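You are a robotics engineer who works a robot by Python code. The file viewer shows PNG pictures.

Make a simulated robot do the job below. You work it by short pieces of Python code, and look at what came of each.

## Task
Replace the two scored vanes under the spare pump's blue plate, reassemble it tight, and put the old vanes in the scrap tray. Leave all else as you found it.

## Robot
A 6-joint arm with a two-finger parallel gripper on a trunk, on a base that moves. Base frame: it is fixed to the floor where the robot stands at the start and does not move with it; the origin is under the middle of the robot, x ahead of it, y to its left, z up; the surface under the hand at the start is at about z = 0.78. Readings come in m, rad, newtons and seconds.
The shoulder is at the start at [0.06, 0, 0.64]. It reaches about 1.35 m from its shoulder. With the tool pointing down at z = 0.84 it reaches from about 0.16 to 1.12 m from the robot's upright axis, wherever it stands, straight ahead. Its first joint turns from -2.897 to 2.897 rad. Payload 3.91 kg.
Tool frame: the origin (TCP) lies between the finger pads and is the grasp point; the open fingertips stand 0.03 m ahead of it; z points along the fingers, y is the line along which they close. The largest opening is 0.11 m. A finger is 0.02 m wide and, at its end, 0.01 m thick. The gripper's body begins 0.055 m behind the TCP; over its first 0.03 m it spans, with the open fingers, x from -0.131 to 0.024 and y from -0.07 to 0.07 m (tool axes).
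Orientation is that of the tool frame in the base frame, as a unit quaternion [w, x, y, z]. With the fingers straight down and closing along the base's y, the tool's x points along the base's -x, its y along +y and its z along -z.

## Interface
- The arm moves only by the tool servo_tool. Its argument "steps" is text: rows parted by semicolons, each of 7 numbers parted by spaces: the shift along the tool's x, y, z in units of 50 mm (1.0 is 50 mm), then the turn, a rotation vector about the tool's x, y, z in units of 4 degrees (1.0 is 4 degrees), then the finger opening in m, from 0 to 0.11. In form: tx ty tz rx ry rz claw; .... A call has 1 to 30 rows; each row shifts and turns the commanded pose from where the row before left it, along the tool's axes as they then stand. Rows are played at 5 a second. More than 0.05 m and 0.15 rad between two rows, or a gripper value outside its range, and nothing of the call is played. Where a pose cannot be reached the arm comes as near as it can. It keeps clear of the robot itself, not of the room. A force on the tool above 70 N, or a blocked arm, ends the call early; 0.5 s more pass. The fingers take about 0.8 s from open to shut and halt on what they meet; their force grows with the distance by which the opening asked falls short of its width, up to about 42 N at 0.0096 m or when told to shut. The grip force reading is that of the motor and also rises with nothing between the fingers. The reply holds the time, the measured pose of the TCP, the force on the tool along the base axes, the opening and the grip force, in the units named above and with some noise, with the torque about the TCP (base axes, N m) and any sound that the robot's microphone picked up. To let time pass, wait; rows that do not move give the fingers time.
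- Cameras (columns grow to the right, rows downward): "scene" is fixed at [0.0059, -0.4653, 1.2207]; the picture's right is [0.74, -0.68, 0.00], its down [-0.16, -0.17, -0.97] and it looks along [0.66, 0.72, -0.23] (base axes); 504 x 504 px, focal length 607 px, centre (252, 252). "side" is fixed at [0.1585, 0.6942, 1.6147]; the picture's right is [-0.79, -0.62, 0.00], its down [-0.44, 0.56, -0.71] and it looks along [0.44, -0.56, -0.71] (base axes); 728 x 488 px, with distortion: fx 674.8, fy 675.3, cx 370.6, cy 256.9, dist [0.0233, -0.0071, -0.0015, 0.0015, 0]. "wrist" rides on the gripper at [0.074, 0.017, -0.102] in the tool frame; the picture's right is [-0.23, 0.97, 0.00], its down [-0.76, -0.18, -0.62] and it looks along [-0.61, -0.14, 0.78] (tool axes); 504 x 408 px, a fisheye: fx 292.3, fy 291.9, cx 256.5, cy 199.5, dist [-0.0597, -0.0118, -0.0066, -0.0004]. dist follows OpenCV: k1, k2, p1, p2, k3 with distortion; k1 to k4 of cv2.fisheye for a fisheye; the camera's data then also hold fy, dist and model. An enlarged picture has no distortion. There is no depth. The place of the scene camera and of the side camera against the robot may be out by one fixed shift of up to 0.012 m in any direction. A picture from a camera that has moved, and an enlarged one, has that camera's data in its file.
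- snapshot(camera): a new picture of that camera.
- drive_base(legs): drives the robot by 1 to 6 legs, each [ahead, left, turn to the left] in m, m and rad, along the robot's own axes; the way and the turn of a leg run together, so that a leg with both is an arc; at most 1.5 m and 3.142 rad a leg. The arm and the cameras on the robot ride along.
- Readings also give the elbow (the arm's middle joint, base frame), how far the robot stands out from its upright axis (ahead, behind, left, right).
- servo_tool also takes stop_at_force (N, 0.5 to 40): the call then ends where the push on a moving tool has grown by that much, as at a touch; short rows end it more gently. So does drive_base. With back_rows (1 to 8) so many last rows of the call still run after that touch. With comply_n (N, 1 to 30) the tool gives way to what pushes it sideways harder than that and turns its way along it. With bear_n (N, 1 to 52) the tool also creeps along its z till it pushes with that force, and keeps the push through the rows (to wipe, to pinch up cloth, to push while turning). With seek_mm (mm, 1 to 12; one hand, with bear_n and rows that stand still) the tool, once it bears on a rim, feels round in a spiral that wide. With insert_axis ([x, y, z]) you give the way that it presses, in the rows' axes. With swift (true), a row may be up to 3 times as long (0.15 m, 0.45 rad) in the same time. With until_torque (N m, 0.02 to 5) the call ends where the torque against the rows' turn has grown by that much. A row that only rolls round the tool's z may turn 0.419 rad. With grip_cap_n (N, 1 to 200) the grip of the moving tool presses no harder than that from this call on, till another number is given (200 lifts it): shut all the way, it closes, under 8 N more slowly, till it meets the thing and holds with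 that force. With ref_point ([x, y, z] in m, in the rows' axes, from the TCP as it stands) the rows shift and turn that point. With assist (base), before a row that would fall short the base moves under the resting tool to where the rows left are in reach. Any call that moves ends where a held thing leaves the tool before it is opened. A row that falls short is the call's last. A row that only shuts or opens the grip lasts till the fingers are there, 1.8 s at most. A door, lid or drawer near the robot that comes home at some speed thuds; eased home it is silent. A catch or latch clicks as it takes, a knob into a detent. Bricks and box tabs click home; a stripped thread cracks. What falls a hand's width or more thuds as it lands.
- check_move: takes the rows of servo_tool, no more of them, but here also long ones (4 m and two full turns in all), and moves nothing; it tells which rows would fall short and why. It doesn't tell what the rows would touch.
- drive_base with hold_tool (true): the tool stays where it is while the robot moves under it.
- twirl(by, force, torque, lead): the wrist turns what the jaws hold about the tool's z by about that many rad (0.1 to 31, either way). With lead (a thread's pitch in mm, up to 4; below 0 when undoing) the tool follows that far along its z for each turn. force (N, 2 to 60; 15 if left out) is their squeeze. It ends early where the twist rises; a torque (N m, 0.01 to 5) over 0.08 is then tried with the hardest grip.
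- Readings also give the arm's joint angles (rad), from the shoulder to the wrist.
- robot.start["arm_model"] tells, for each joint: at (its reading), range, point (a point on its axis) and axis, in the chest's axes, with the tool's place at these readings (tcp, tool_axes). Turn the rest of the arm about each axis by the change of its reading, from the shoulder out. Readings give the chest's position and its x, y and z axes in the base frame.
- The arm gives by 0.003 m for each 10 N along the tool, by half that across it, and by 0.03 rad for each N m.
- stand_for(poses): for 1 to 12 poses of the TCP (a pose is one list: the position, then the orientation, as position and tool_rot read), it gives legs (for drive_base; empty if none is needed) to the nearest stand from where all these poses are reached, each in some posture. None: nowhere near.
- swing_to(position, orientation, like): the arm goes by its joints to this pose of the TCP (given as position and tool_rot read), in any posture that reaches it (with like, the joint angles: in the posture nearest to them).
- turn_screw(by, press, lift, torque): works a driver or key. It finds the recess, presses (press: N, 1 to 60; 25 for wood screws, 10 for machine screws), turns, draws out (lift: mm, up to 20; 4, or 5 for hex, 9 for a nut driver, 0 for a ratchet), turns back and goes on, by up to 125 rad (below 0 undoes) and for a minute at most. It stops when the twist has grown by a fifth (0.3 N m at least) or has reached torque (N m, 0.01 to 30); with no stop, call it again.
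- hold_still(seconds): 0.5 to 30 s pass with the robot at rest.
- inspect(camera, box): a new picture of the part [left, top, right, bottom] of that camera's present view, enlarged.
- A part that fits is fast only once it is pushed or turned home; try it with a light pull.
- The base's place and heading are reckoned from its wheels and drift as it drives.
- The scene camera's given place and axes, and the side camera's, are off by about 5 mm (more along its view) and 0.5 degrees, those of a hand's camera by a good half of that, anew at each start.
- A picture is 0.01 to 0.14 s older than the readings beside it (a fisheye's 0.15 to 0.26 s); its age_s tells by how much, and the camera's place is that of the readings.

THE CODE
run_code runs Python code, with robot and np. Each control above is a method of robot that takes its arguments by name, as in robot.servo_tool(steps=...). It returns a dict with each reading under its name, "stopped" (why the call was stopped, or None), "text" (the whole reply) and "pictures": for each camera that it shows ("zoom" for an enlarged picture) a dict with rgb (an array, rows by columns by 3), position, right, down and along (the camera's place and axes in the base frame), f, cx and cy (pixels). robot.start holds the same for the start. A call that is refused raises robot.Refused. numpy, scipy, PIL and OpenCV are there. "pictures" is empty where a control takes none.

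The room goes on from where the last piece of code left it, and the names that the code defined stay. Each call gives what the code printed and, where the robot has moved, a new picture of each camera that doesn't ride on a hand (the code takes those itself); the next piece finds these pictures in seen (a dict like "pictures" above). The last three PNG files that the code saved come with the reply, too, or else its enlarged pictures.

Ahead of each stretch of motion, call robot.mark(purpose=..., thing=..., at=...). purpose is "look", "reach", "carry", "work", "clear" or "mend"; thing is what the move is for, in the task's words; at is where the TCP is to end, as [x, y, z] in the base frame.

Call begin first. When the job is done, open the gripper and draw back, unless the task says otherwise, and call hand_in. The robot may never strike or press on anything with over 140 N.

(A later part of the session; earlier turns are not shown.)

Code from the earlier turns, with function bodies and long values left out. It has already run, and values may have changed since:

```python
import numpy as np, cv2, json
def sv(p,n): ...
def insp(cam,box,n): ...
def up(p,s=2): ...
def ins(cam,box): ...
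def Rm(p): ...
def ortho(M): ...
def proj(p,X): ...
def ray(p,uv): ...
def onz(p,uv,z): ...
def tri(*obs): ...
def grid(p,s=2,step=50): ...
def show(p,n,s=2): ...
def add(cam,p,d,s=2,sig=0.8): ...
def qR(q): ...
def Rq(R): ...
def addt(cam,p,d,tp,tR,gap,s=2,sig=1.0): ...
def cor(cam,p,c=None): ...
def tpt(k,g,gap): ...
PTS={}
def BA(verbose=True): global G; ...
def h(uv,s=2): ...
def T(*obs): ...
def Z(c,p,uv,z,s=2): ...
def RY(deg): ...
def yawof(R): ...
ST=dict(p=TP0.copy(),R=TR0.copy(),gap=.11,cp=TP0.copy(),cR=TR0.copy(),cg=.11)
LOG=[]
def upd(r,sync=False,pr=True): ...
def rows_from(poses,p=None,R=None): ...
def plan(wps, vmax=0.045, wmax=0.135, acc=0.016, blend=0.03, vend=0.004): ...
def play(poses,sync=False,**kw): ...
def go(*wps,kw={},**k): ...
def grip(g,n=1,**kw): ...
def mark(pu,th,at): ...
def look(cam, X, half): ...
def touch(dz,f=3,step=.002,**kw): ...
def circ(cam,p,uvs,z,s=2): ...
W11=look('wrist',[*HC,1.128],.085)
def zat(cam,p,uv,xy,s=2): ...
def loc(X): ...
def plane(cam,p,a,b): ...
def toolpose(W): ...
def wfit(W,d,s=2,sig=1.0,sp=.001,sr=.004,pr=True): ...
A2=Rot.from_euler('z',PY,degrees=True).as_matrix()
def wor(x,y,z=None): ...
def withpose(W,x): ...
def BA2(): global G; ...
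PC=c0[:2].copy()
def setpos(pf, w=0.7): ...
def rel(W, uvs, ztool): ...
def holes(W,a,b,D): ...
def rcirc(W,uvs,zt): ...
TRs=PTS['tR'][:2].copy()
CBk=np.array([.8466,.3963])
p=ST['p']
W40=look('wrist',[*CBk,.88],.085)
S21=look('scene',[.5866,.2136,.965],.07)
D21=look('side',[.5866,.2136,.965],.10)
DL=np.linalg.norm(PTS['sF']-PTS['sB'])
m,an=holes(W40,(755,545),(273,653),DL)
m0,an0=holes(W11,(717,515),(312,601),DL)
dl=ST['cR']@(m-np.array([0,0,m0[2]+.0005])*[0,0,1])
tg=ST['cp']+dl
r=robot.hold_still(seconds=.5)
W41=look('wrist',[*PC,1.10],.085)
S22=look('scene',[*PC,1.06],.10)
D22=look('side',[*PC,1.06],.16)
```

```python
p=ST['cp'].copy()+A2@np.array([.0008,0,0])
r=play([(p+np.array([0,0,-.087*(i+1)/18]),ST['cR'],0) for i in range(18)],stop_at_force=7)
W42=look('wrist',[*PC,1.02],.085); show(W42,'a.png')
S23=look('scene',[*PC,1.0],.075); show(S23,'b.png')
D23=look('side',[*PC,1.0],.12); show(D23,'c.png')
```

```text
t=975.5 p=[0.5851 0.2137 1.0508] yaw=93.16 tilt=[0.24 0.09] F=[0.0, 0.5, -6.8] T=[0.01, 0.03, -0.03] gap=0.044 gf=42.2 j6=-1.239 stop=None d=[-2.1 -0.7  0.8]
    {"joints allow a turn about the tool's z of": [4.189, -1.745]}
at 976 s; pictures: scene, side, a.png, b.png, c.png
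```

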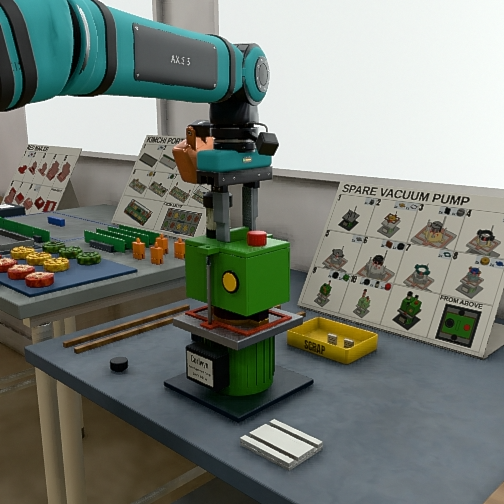

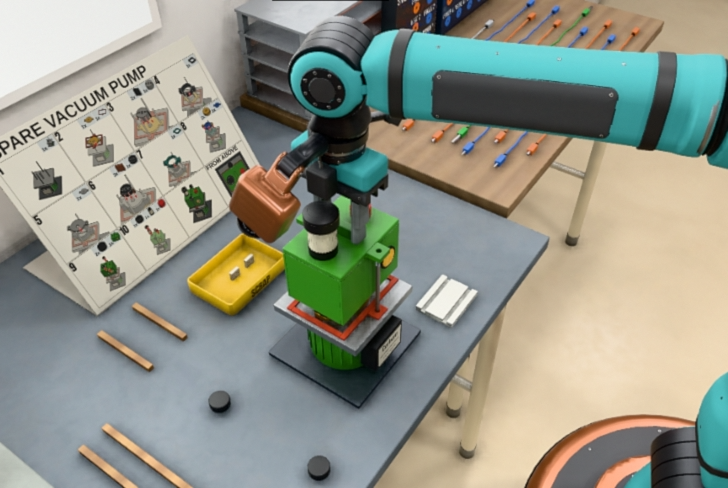

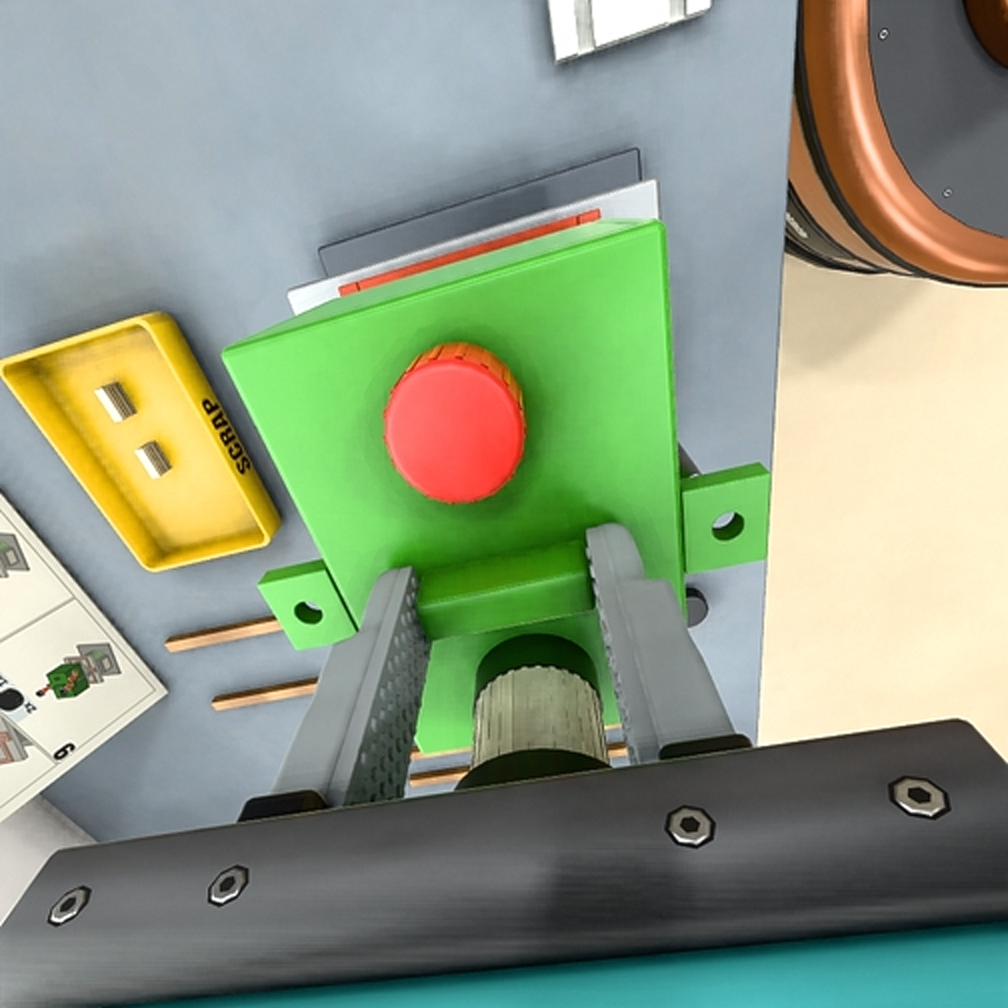

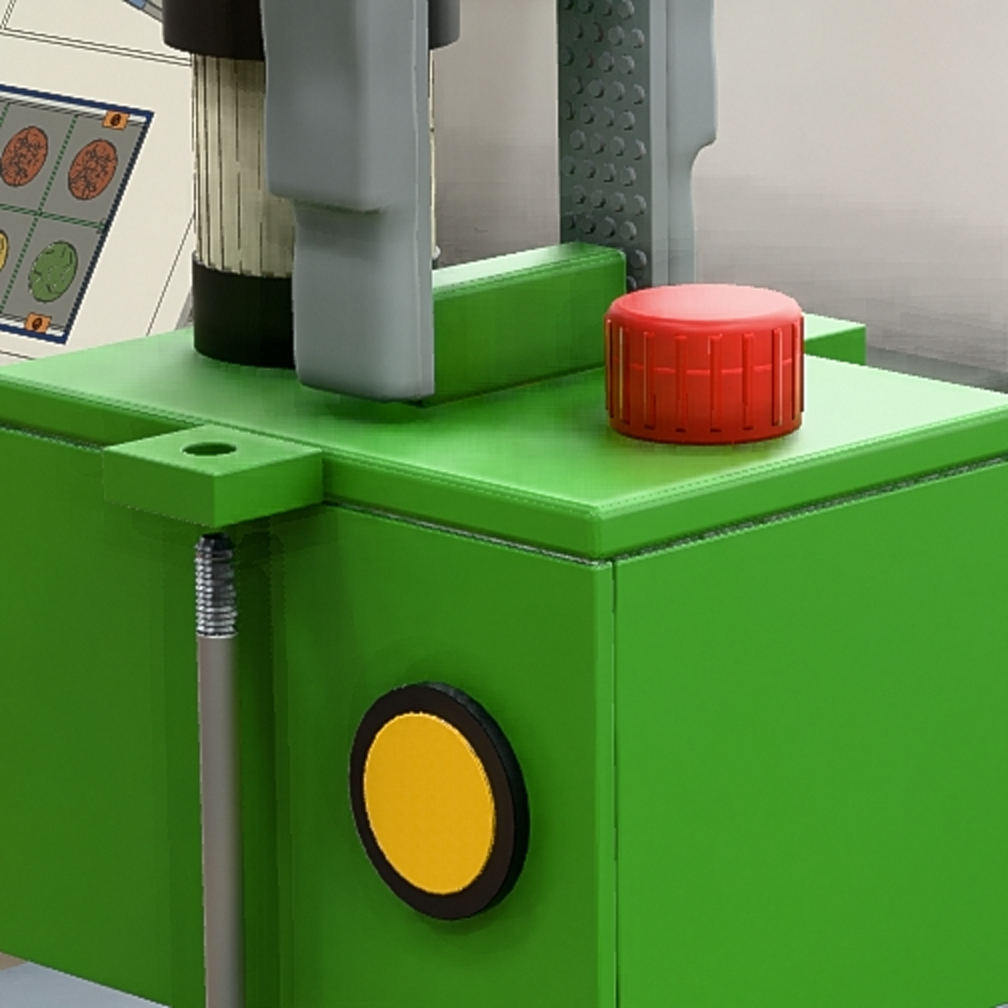

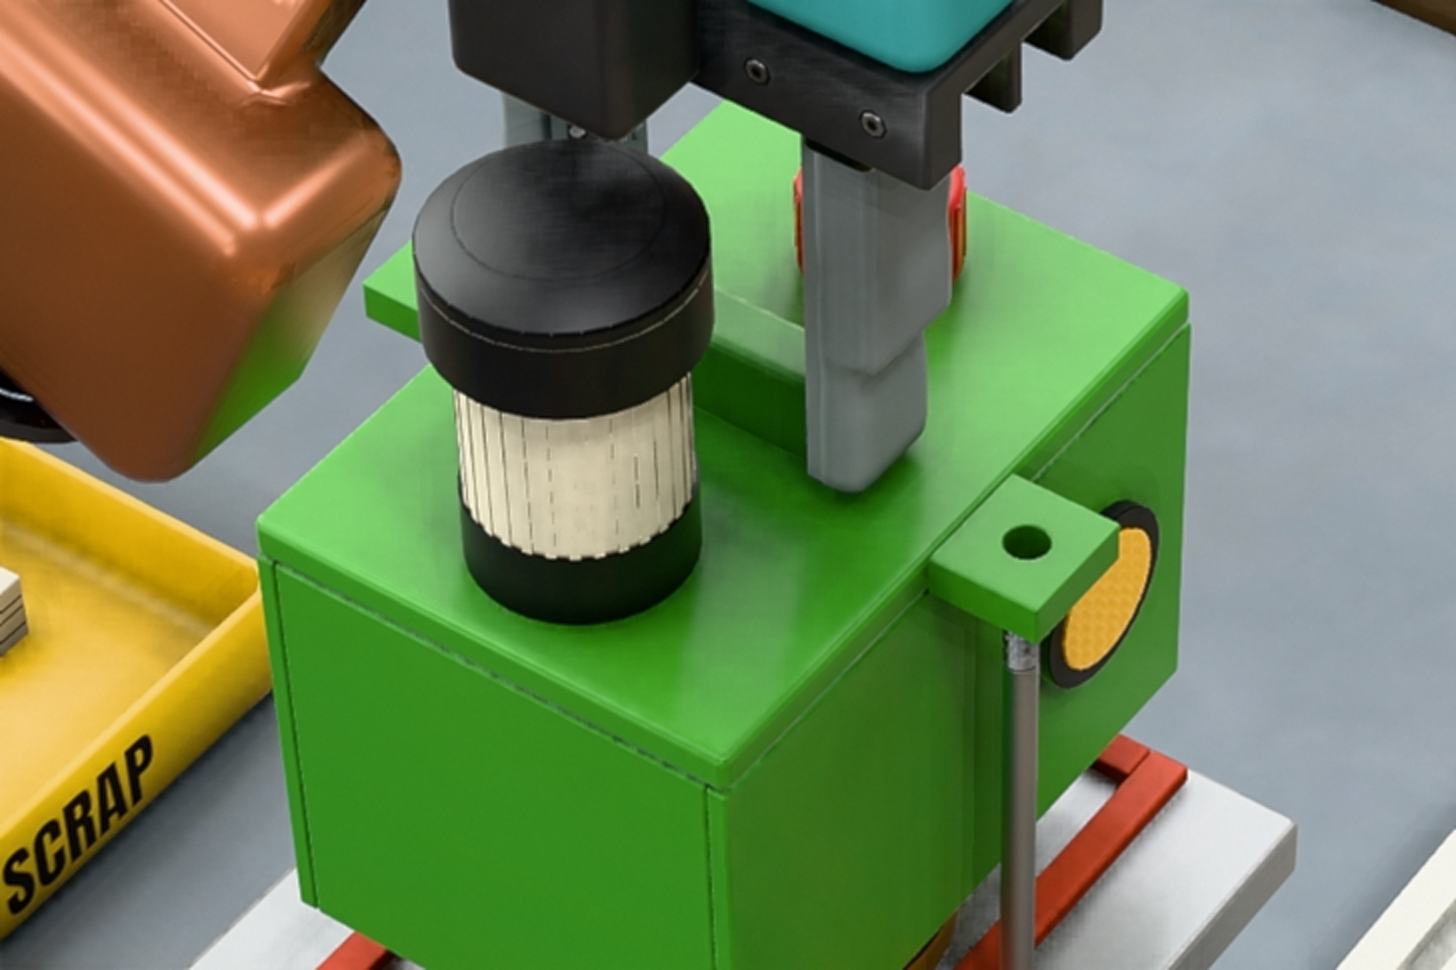

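```python
X=T(('scene',S23,(212,449),2),('side',D23,(1027,541),2))
print(X, loc(X[0]))
print(ST)
show(S23,'a.png',2); show(D23,'b.png',2); show(W42,'c.png',2)
```

```text
(array([0.528 , 0.2106, 1.0187]), [0.0, 0.0]) [ -58.5   -0.3 1018.7]
{'p': array([0.5851, 0.2137, 1.0508]), 'R': array([[ 0.0552, -0.9985,  0.0042],
       [-0.9985, -0.0552,  0.0015],
       [-0.0013, -0.0043, -1.    ]]), 'gap': 0.044, 'cp': array([0.5872, 0.2144, 1.05  ]), 'cR': array([[ 0.0593, -0.9982,  0.    ],
       [-0.9982, -0.0593,  0.    ],
       [ 0.    ,  0.    , -1.    ]]), 'cg': 0, 'r': {'stopped': None, 'text': "time: 975.5\nposition: [0.5851, 0.2137, 1.0508]\ntool_rot: [-0.002, 0.726, -0.687, 0.001]\nforce: [0.0, 0.5, -6.8]\ntorque: [0.01, 0.03, -0.03]\nfinger_gap: 0.044\nfinger_force: 42.2\njoint angles: [-0.387, -0.054, 0.0, 1.663, -0.002, 1.525, -1.239]\nelbow: [0.0742, 0.0072, 1.2336]\njoints allow a turn about the tool's z of: [4.189, -1.745]\nrobot x, y, heading: [-0.0015, 0.0014, 0.002]\nstands out: [0.648, 0.305, 0.35, 0.305]\nchest position: [0.0617, 0.0004, 0.6396]\nchest axes: [[1.0, 0.0, -0.003], [0.0, 1.0, -0.0008], [0.003, 0.0008, 1.0]]", 'time': 975.5, 'position': [0.5851, 0.2137, 1.0508], 'tool_rot': [-0.002, 0.726, -0.687, 0.001], 'force': [0.0, 0.5, -6.8], 'torque': [0.01, 0.03, -0.03], 'finger_gap': 0.044, 'finger_force': 42.2, 'joint angles': [-0.387, -0.054, 0.0, 1.663, -0.002, 1.525, -1.239], 'elbow': [0.0742, 0.0072, 1.2336], "joints allow a turn about the tool's z of": [4.189, -1.745], 'robot x, y, heading': [-0.0015, 0.0014, 0.002], 'stands out': [0.648, 0.305, 0.35, 0.305], 'chest position': [0.0617, 0.0004, 0.6396], 'chest axes': [[1.0, 0.0, -0.003], [0.0, 1.0, -0.0008], [0.003, 0.0008, 1.0]], 'pictures': {}}}
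at 976 s; pictures: a.png, b.png, c.png
```

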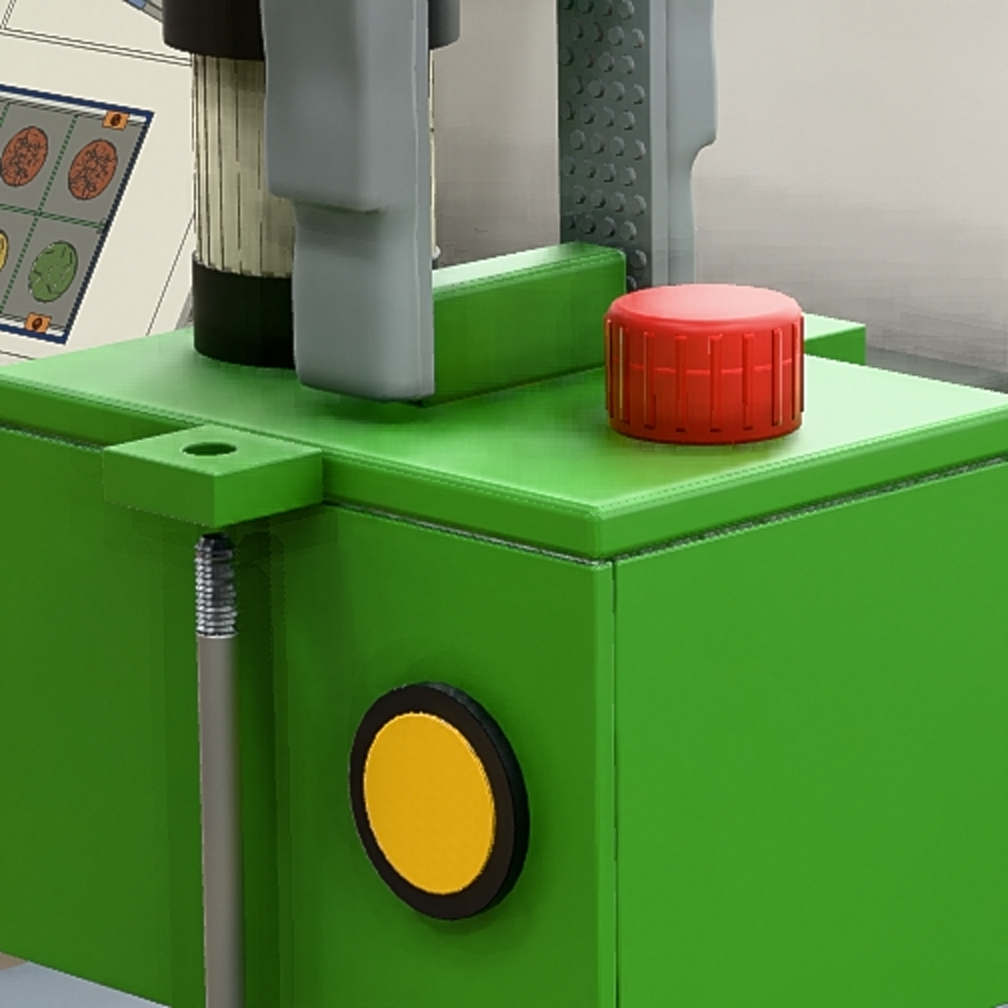

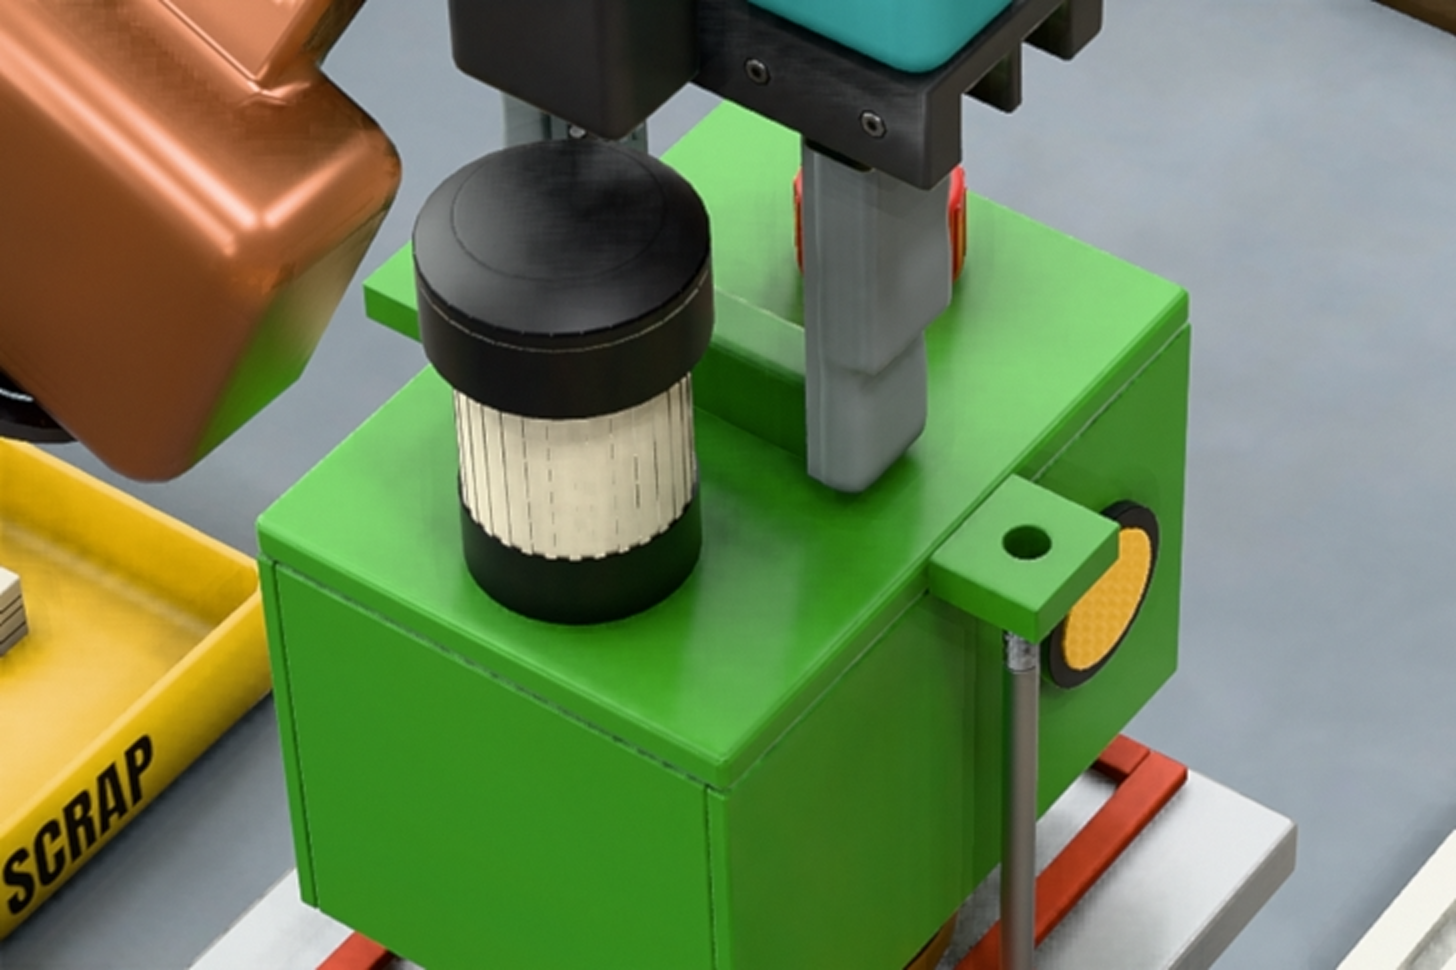

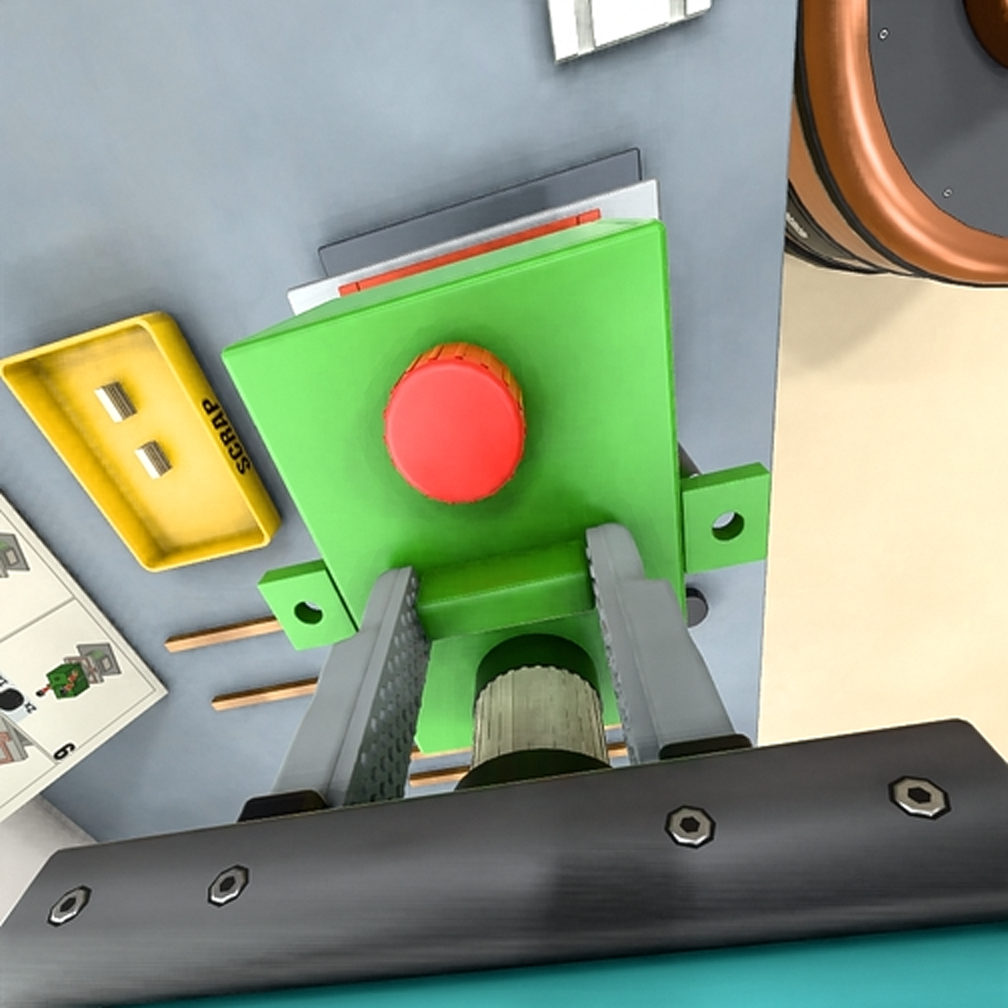

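```python
c,a=holes(W42,(728,526),(308,613),0.1153); print(c,a, 'cover yaw', yawof(ST['R']), a)
P=rel(W42,[(728,526),(308,613)],c[2]); Pw=[ST['p']+ST['R']@q for q in P]; print([loc(q) for q in Pw])
d=Pw[1]-Pw[0]; print(np.degrees(np.arctan2(d[1],d[0])))
```

```text
[0.0006 0.0001 0.0331] 0.26803132842594507 cover yaw 93.16186242330285 0.26803132842594507
[array([ -58.9,   -1.1, 1017.5]), array([  56.4,   -1.2, 1018. ])]
3.4298959904911097
at 976 s; pictures: none, as the robot has not moved
```

```python
mark('carry','green cover',[0.586,0.2144,1.026])
p=ST['cp'].copy()+np.array([0.0007,0.0003,0])
poses=[(p+np.array([0,0,-0.001]),ST['cR'],0)]+[(p+np.array([0,0,-0.001-0.0028*(i+1)]),ST['cR'],0) for i in range(10)]
r=play(poses,stop_at_force=8)
r=robot.hold_still(seconds=.5); upd(r)
S=look('scene',[0.56,0.2,0.93],0.12); show(S,'a.png',2)
D=look('side',[0.57,0.22,0.93],0.17); show(D,'b.png',2)
print(T(('scene',S23,(212,449),2),('side',D23,(1027,541),2)))
```

```text
t=978.0 p=[0.5866 0.2142 1.0273] yaw=93.16 tilt=[0.32 0.17] F=[0.6, -0.3, 0.8] T=[0.01, 0.03, 0.01] gap=0.044 gf=41.6 j6=-1.239 stop=None d=[-1.3 -0.5  6.3]
    {"joints allow a turn about the tool's z of": [4.189, -1.745]}
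t=978.5 p=[0.5866 0.2142 1.0273] yaw=93.16 tilt=[0.24 0.09] F=[-0.8, -0.1, 2.9] T=[0.02, 0.0, -0.02] gap=0.044 gf=41.7 j6=-1.239 stop=None d=[-1.3 -0.5  6.3]
    {'mean force': [-1.33, -0.12, 2.17]}
(array([0.528 , 0.2106, 1.0187]), [0.0, 0.0])
at 979 s; pictures: scene, side, a.png, b.png
```

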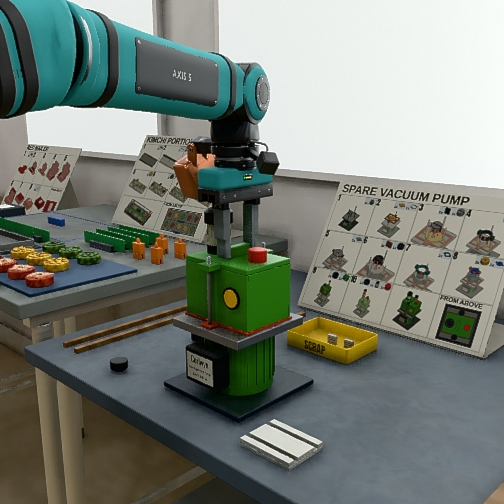

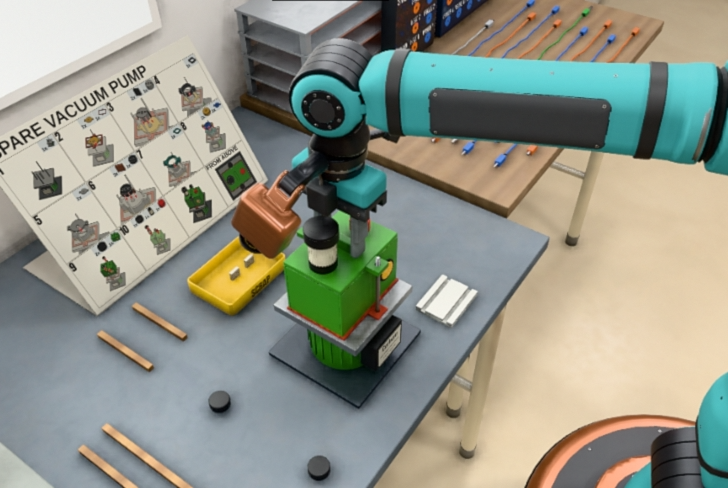

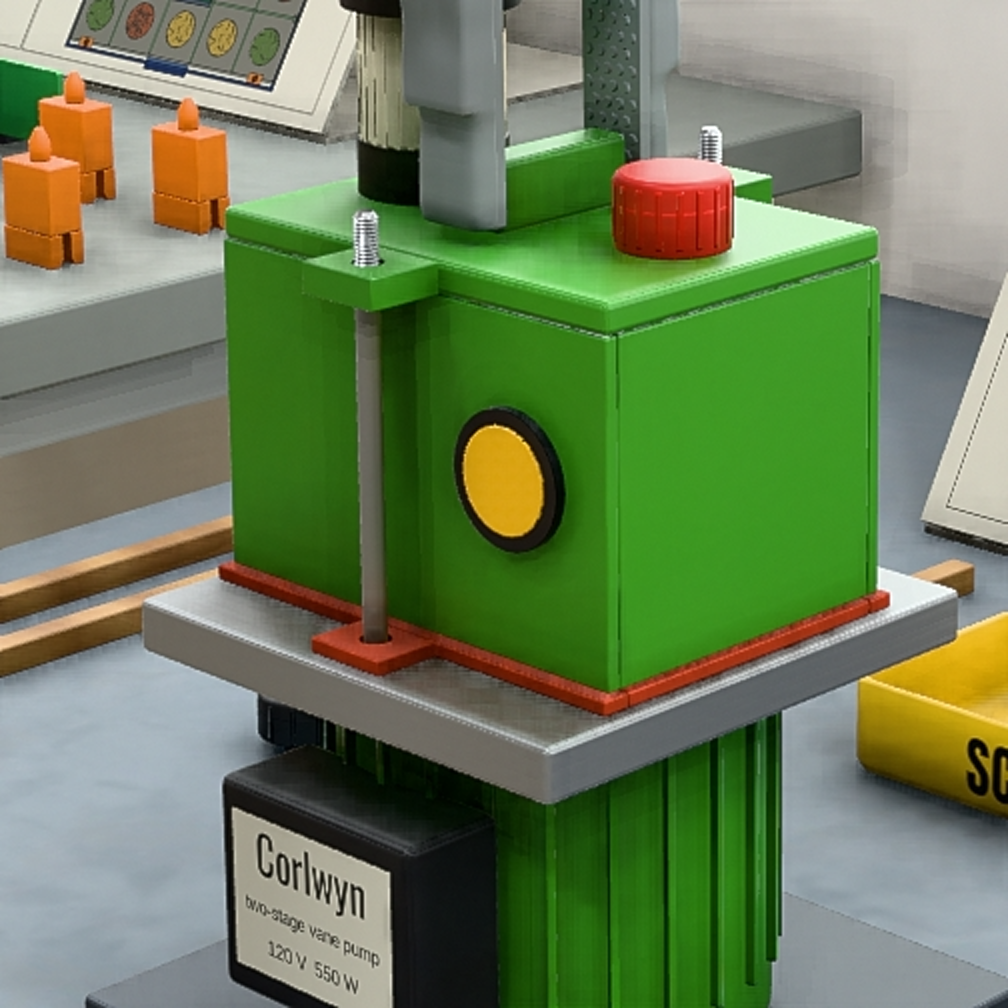

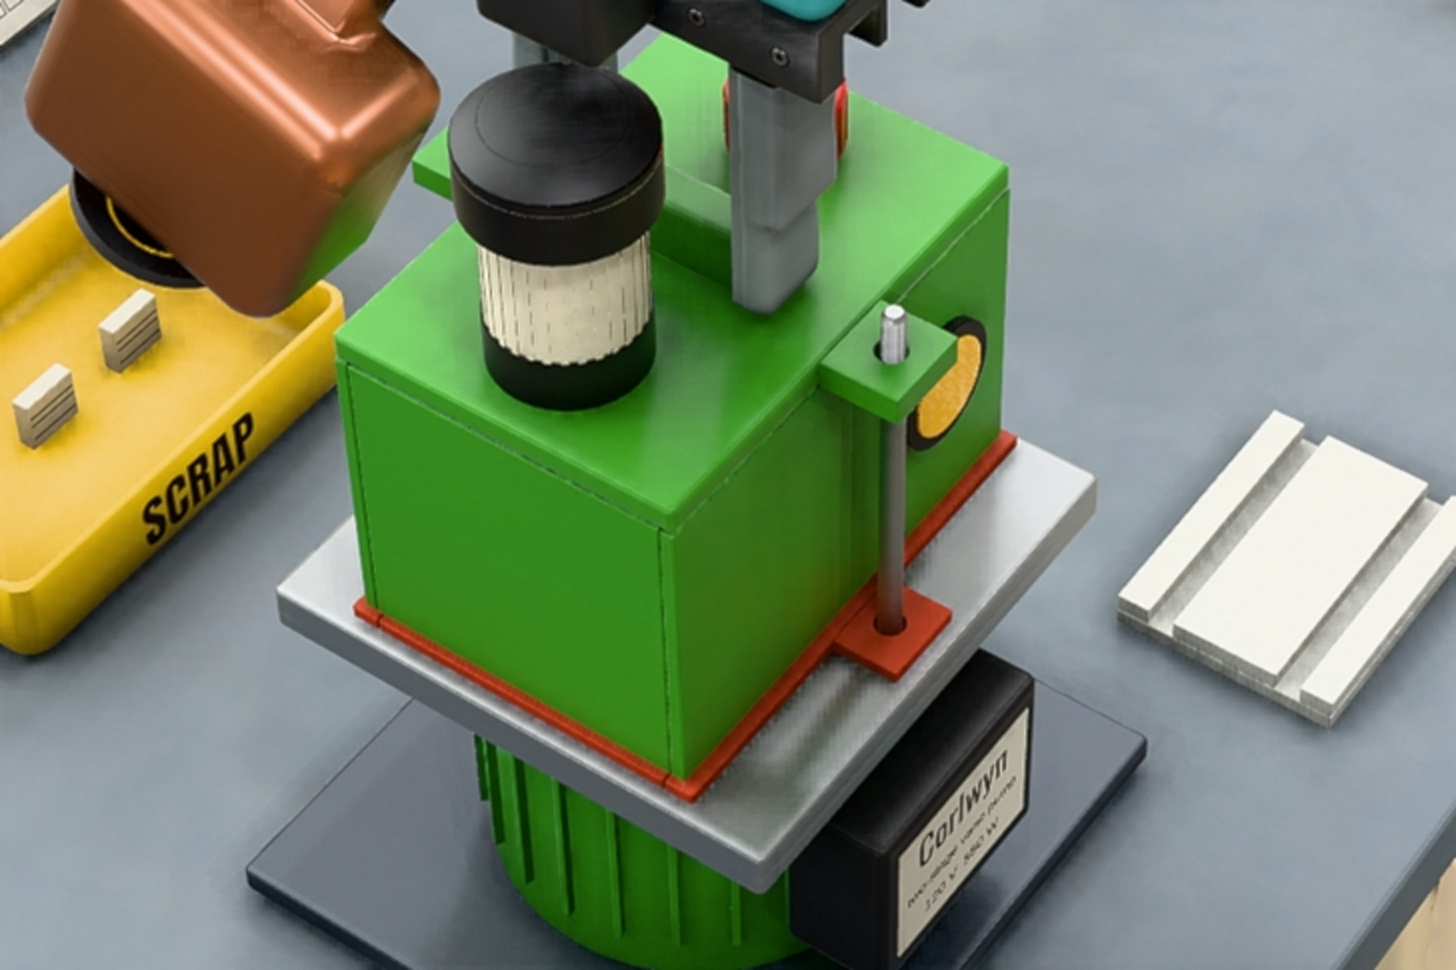

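```python
print('lug', T(('scene',S,(368,263),2),('side',D,(893,352),2)), 'stud', T(('scene',S,(366,214),2),('side',D,(893,312),2)))
N1s=look('scene',[0.4804,0.3996,0.79],0.05); N1d=look('side',[0.4804,0.3996,0.79],0.06); N2d=look('side',[0.6584,0.411,0.79],0.06)
show(N1s,'a.png',2); show(N1d,'b.png',2); show(N2d,'c.png',2)
```

```text
lug (array([0.5289, 0.2111, 0.9934]), [0.0, 0.0]) stud (array([0.529 , 0.211 , 1.0052]), [0.3, 0.3])
at 979 s; pictures: a.png, b.png, c.png
```

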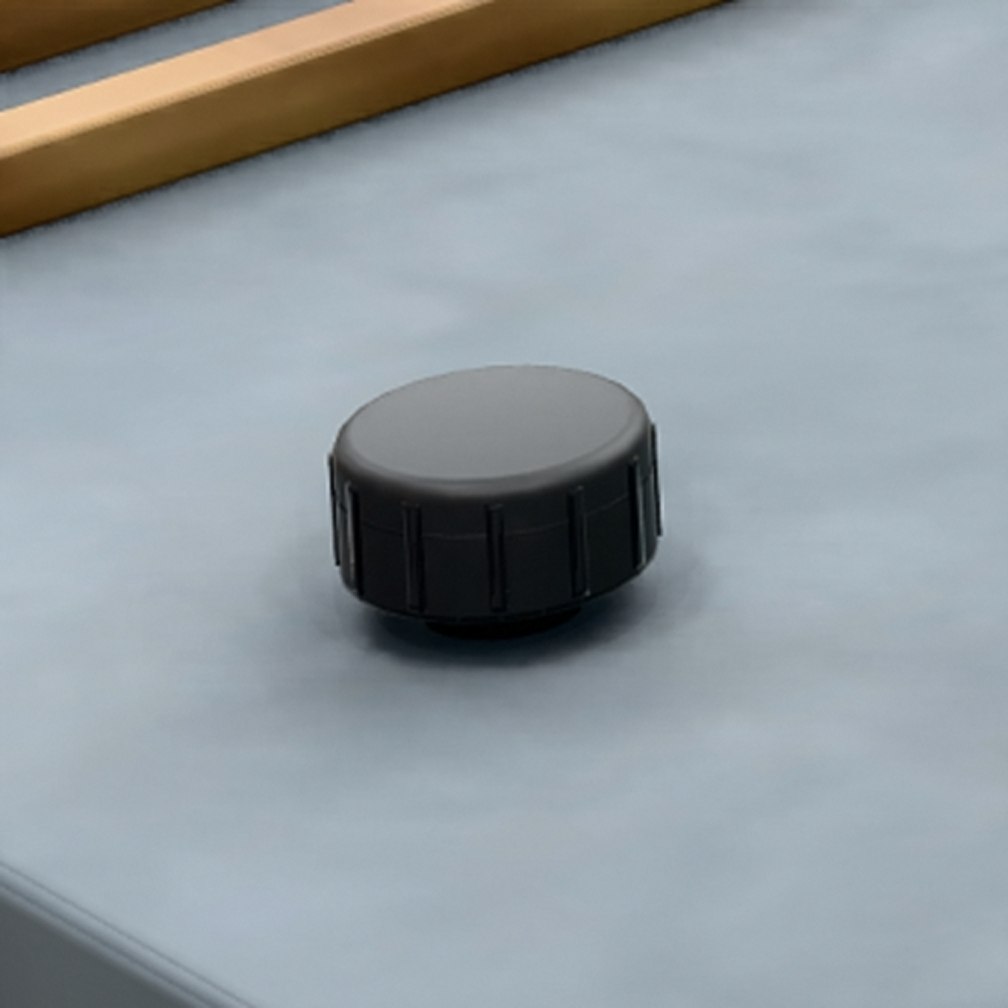

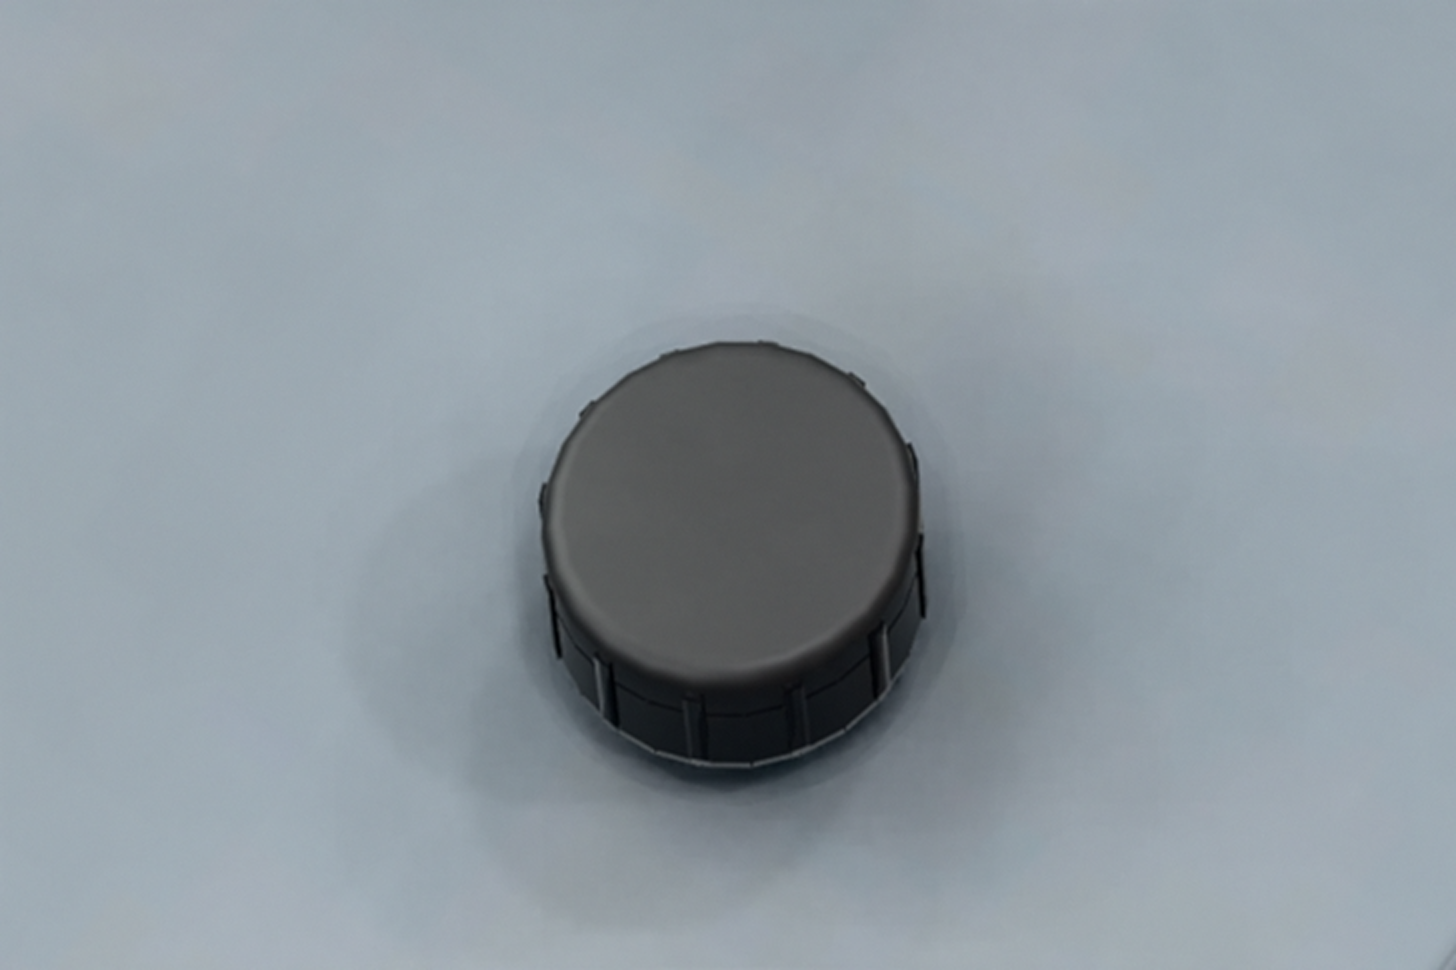

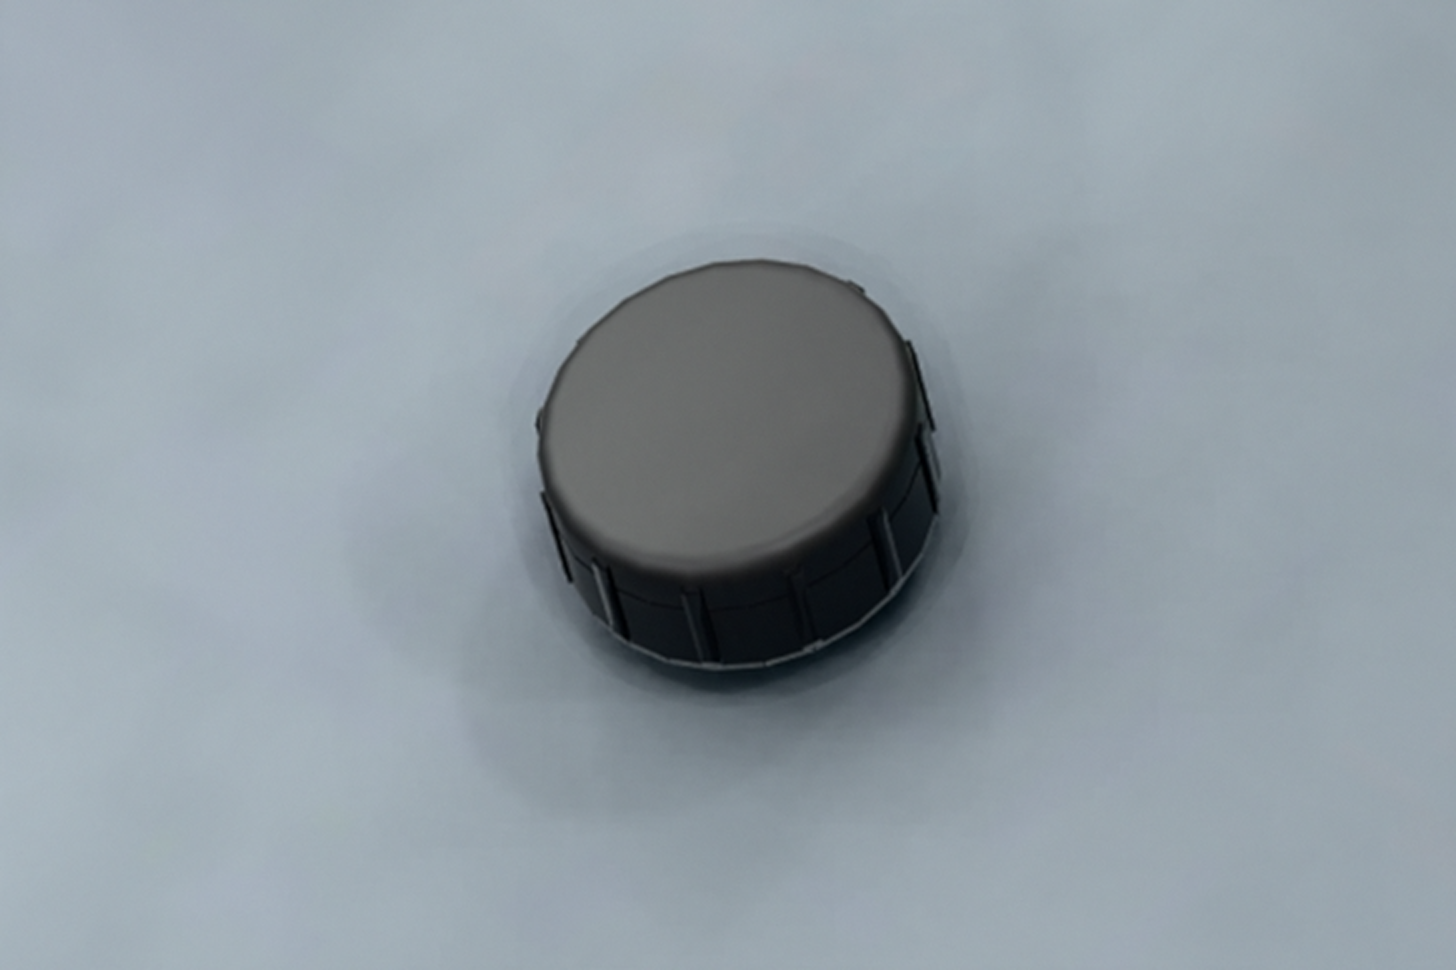

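```python
t=T(('scene',N1s,(493,424),2),('side',N1d,(731,510),2)); print(t)
n1=t[0]; n2=Z('side',N2d,(728,415),n1[2]); print(n1,n2)
# history of the early nut work
for L in LOG[:45]:
    R=qR(L['tool_rot']); print(L['time'],L['position'],round(yawof(R),1),L['finger_gap'],L['force'],L['joint angles'][-1],(L['stopped'] or '')[:70])
```

```text
(array([0.48  , 0.3993, 0.7988]), [0.1, 0.1])
[0.48   0.3993 0.7988] [0.6581 0.41   0.7988]
3.1 [0.5281, 0.211, 1.0775] 3.3 0.0508 [0.6, 0.1, 0.7] 0.365 
4.5 [0.5291, 0.2092, 1.0278] 3.4 0.0424 [-0.1, 0.0, 0.4] 0.36 
6.0 [0.5287, 0.2094, 1.028] 3.4 0.0296 [-1.1, 0.5, 0.9] 0.361 
6.5 [0.5287, 0.2094, 1.028] 3.4 0.029 [-2.6, 0.7, 0.1] 0.361 
41.4 [0.5298, 0.2104, 1.0274] 3.1 0.0451 [-0.1, -1.2, 0.1] 0.367 
103.9 [0.5292, 0.2103, 1.0296] 2.5 0.0455 [0.3, -0.2, -0.3] 0.389 
104.7 [0.5279, 0.2087, 1.032] 3.0 0.0363 [-0.1, -0.3, 0.6] 0.372 
140.8 [0.5286, 0.2104, 1.039] 173.0 0.0293 [-0.3, -0.1, 0.6] -2.595 it has come off its thread and is still held
144.6 [0.4795, 0.3999, 0.8255] 92.9 0.029 [0.3, 0.4, -0.2] -0.855 
146.6 [0.4805, 0.3995, 0.8144] 92.9 0.029 [-0.7, 0.0, 1.1] -0.855 stopped in row 7: the force on the tool changed by as much as was aske
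146.9 [0.4803, 0.3998, 0.8135] 92.9 0.044 [0.0, -0.1, -0.1] -0.855 
151.0 [0.6445, 0.2156, 1.0527] 3.3 0.044 [-0.2, -1.1, 0.3] 0.293 
152.0 [0.6426, 0.2185, 1.0291] 3.3 0.0403 [-0.5, 0.5, -0.8] 0.298 
152.5 [0.6433, 0.2161, 1.0278] 3.3 0.0287 [-1.5, -3.7, -0.1] 0.298 
216.8 [0.6445, 0.2171, 1.0301] 173.5 0.0456 [0.6, -0.5, 0.3] -2.676 
217.7 [0.6447, 0.2157, 1.0322] 170.1 0.0375 [0.8, 0.4, 0.2] -2.613 
275.1 [0.6452, 0.2173, 1.0385] 170.1 0.0294 [-0.9, 0.4, 0.2] -2.616 it has come off its thread and is still held
279.0 [0.6585, 0.4104, 0.8242] 93.3 0.0291 [-0.3, -0.1, -0.4] -1.026 
280.9 [0.6586, 0.4111, 0.8154] 93.3 0.0291 [0.0, -0.2, -0.2] -1.026 stopped in row 7: the force on the tool changed by as much as was aske
281.4 [0.6582, 0.4108, 0.8145] 93.3 0.0441 [-0.4, 0.8, 0.0] -1.026 
285.7 [0.5878, 0.2125, 1.0997] 3.1 0.0282 [0.0, 0.5, 0.0] 0.326 
289.7 [0.5851, 0.2139, 1.0274] 93.2 0.0579 [-0.1, 0.5, -0.1] -1.239 
291.0 [0.5856, 0.2139, 1.0272] 93.2 0.0435 [-1.4, 0.0, -0.3] -1.239 
292.9 [0.5867, 0.2118, 1.0478] 93.2 0.0435 [-0.3, 0.2, -6.9] -1.243 
294.8 [0.5867, 0.2132, 1.1553] 93.2 0.0435 [0.0, -1.1, -7.0] -1.243 
298.9 [0.8464, 0.3955, 0.93] 93.2 0.0435 [-0.4, 0.3, -6.7] -1.159 
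301.5 [0.8467, 0.3957, 0.9148] 93.2 0.0435 [-0.7, 0.4, -4.9] -1.159 stopped in row 10: the force on the tool changed by as much as was ask
302.2 [0.847, 0.3957, 0.9147] 93.1 0.0576 [-0.3, -0.8, -0.2] -1.159 
306.5 [0.5836, 0.2596, 1.0222] 3.3 0.0362 [-0.3, 0.6, 0.3] 0.4 
307.8 [0.5843, 0.2597, 0.9993] 3.3 0.0343 [-0.1, -0.5, -0.5] 0.401 
308.4 [0.5843, 0.2595, 1.0001] 3.2 0.0236 [0.0, -2.3, 0.4] 0.401 
370.0 [0.5833, 0.2585, 1.0032] 173.2 0.0384 [-0.1, -0.2, 1.0] -2.562 
438.9 [0.5836, 0.2595, 1.0122] 173.3 0.0244 [-0.1, 0.0, -0.8] -2.567 it has come off its thread and is still held
443.1 [0.6, 0.4101, 0.8256] 93.3 0.0239 [0.4, 0.2, 0.1] -0.977 
444.9 [0.6005, 0.4103, 0.817] 93.3 0.0239 [0.7, -0.1, -0.5] -0.977 stopped in row 7: the force on the tool changed by as much as was aske
445.4 [0.6002, 0.4121, 0.8178] 93.3 0.038 [-0.8, -0.3, 0.8] -0.976 
450.1 [0.5877, 0.1678, 1.0218] 2.9 0.036 [-0.2, -0.3, -0.6] 0.257 
451.5 [0.5886, 0.1672, 0.9987] 2.9 0.0338 [0.5, -0.4, -0.4] 0.257 
452.1 [0.5886, 0.1675, 0.9987] 2.9 0.0235 [0.2, -0.1, 1.2] 0.258 
512.7 [0.5888, 0.1677, 0.9998] 163.2 0.0384 [-1.3, -0.2, 0.0] -2.543 
569.5 [0.5892, 0.167, 1.0076] 163.7 0.0244 [0.8, 0.3, -1.3] -2.555 it has come off its thread and is still held
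573.4 [0.5399, 0.4103, 0.8212] 93.2 0.024 [0.1, 0.0, -0.9] -0.922 
575.5 [0.5391, 0.4102, 0.8123] 93.4 0.024 [-0.6, 0.0, -0.7] -0.922 stopped in row 8: the force on the tool changed by as much as was aske
576.0 [0.5392, 0.4097, 0.8121] 93.2 0.038 [0.2, 0.0, 0.0] -0.92 
580.3 [0.5869, 0.214, 1.0223] 2.9 0.0361 [-0.5, 0.4, -1.0] 0.332
at 979 s; pictures: none, as the robot has not moved
```

```python
mark('clear','green cover',[0.586,0.2144,1.11])
p=ST['cp'].copy(); p[2]=1.0265
play([(p,ST['cR'],0.058)]*3)
mark('reach','black nut',[n2[0],n2[1],0.815])
go(([p[0],p[1],1.125],93.3,0.058),([n2[0],n2[1],1.07],93.3,0.044),([n2[0],n2[1],0.842],93.3,0.044),blend=.035)
r=robot.hold_still(seconds=.5); upd(r)
W43=robot.snapshot(camera='wrist')['pictures']['wrist']
W43=ins('wrist',[170,150,340,320]); W43['tp']=ST['p'].copy(); W43['tR']=ST['R'].copy(); show(W43,'a.png',2)
D=look('side',[n2[0],n2[1],0.81],0.07); show(D,'b.png',2)
```

```text
t=979.3 p=[0.5884 0.2149 1.0296] yaw=93.32 tilt=[ 0.25 -0.07] F=[-0.8, -1.3, -0.1] T=[0.02, 0.03, 0.02] gap=0.0578 gf=0.0 j6=-1.244 stop=None d=[0.5 0.2 3.1]
    {'mean force': [0.08, 0.18, 0.39], "joints allow a turn about the tool's z of": [4.189, -1.745]}
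t=983.0 p=[0.6602 0.4098 0.842 ] yaw=93.49 tilt=[-0.    0.16] F=[0.1, -0.6, -1.2] T=[0.0, 0.0, 0.01] gap=0.0443 gf=0.0 j6=-1.033 stop=None d=[ 2.1 -0.2 -0. ]
    {"joints allow a turn about the tool's z of": [4.014, -1.92]}
t=983.5 p=[0.6602 0.4098 0.842 ] yaw=93.49 tilt=[-0.    0.16] F=[0.7, -1.3, -0.6] T=[0.03, 0.02, -0.03] gap=0.0443 gf=0.1 j6=-1.033 stop=None d=[ 2.1 -0.2 -0. ]
    {'mean force': [-0.18, 0.09, 0.18]}
at 983 s; pictures: scene, side, a.png, b.png
```

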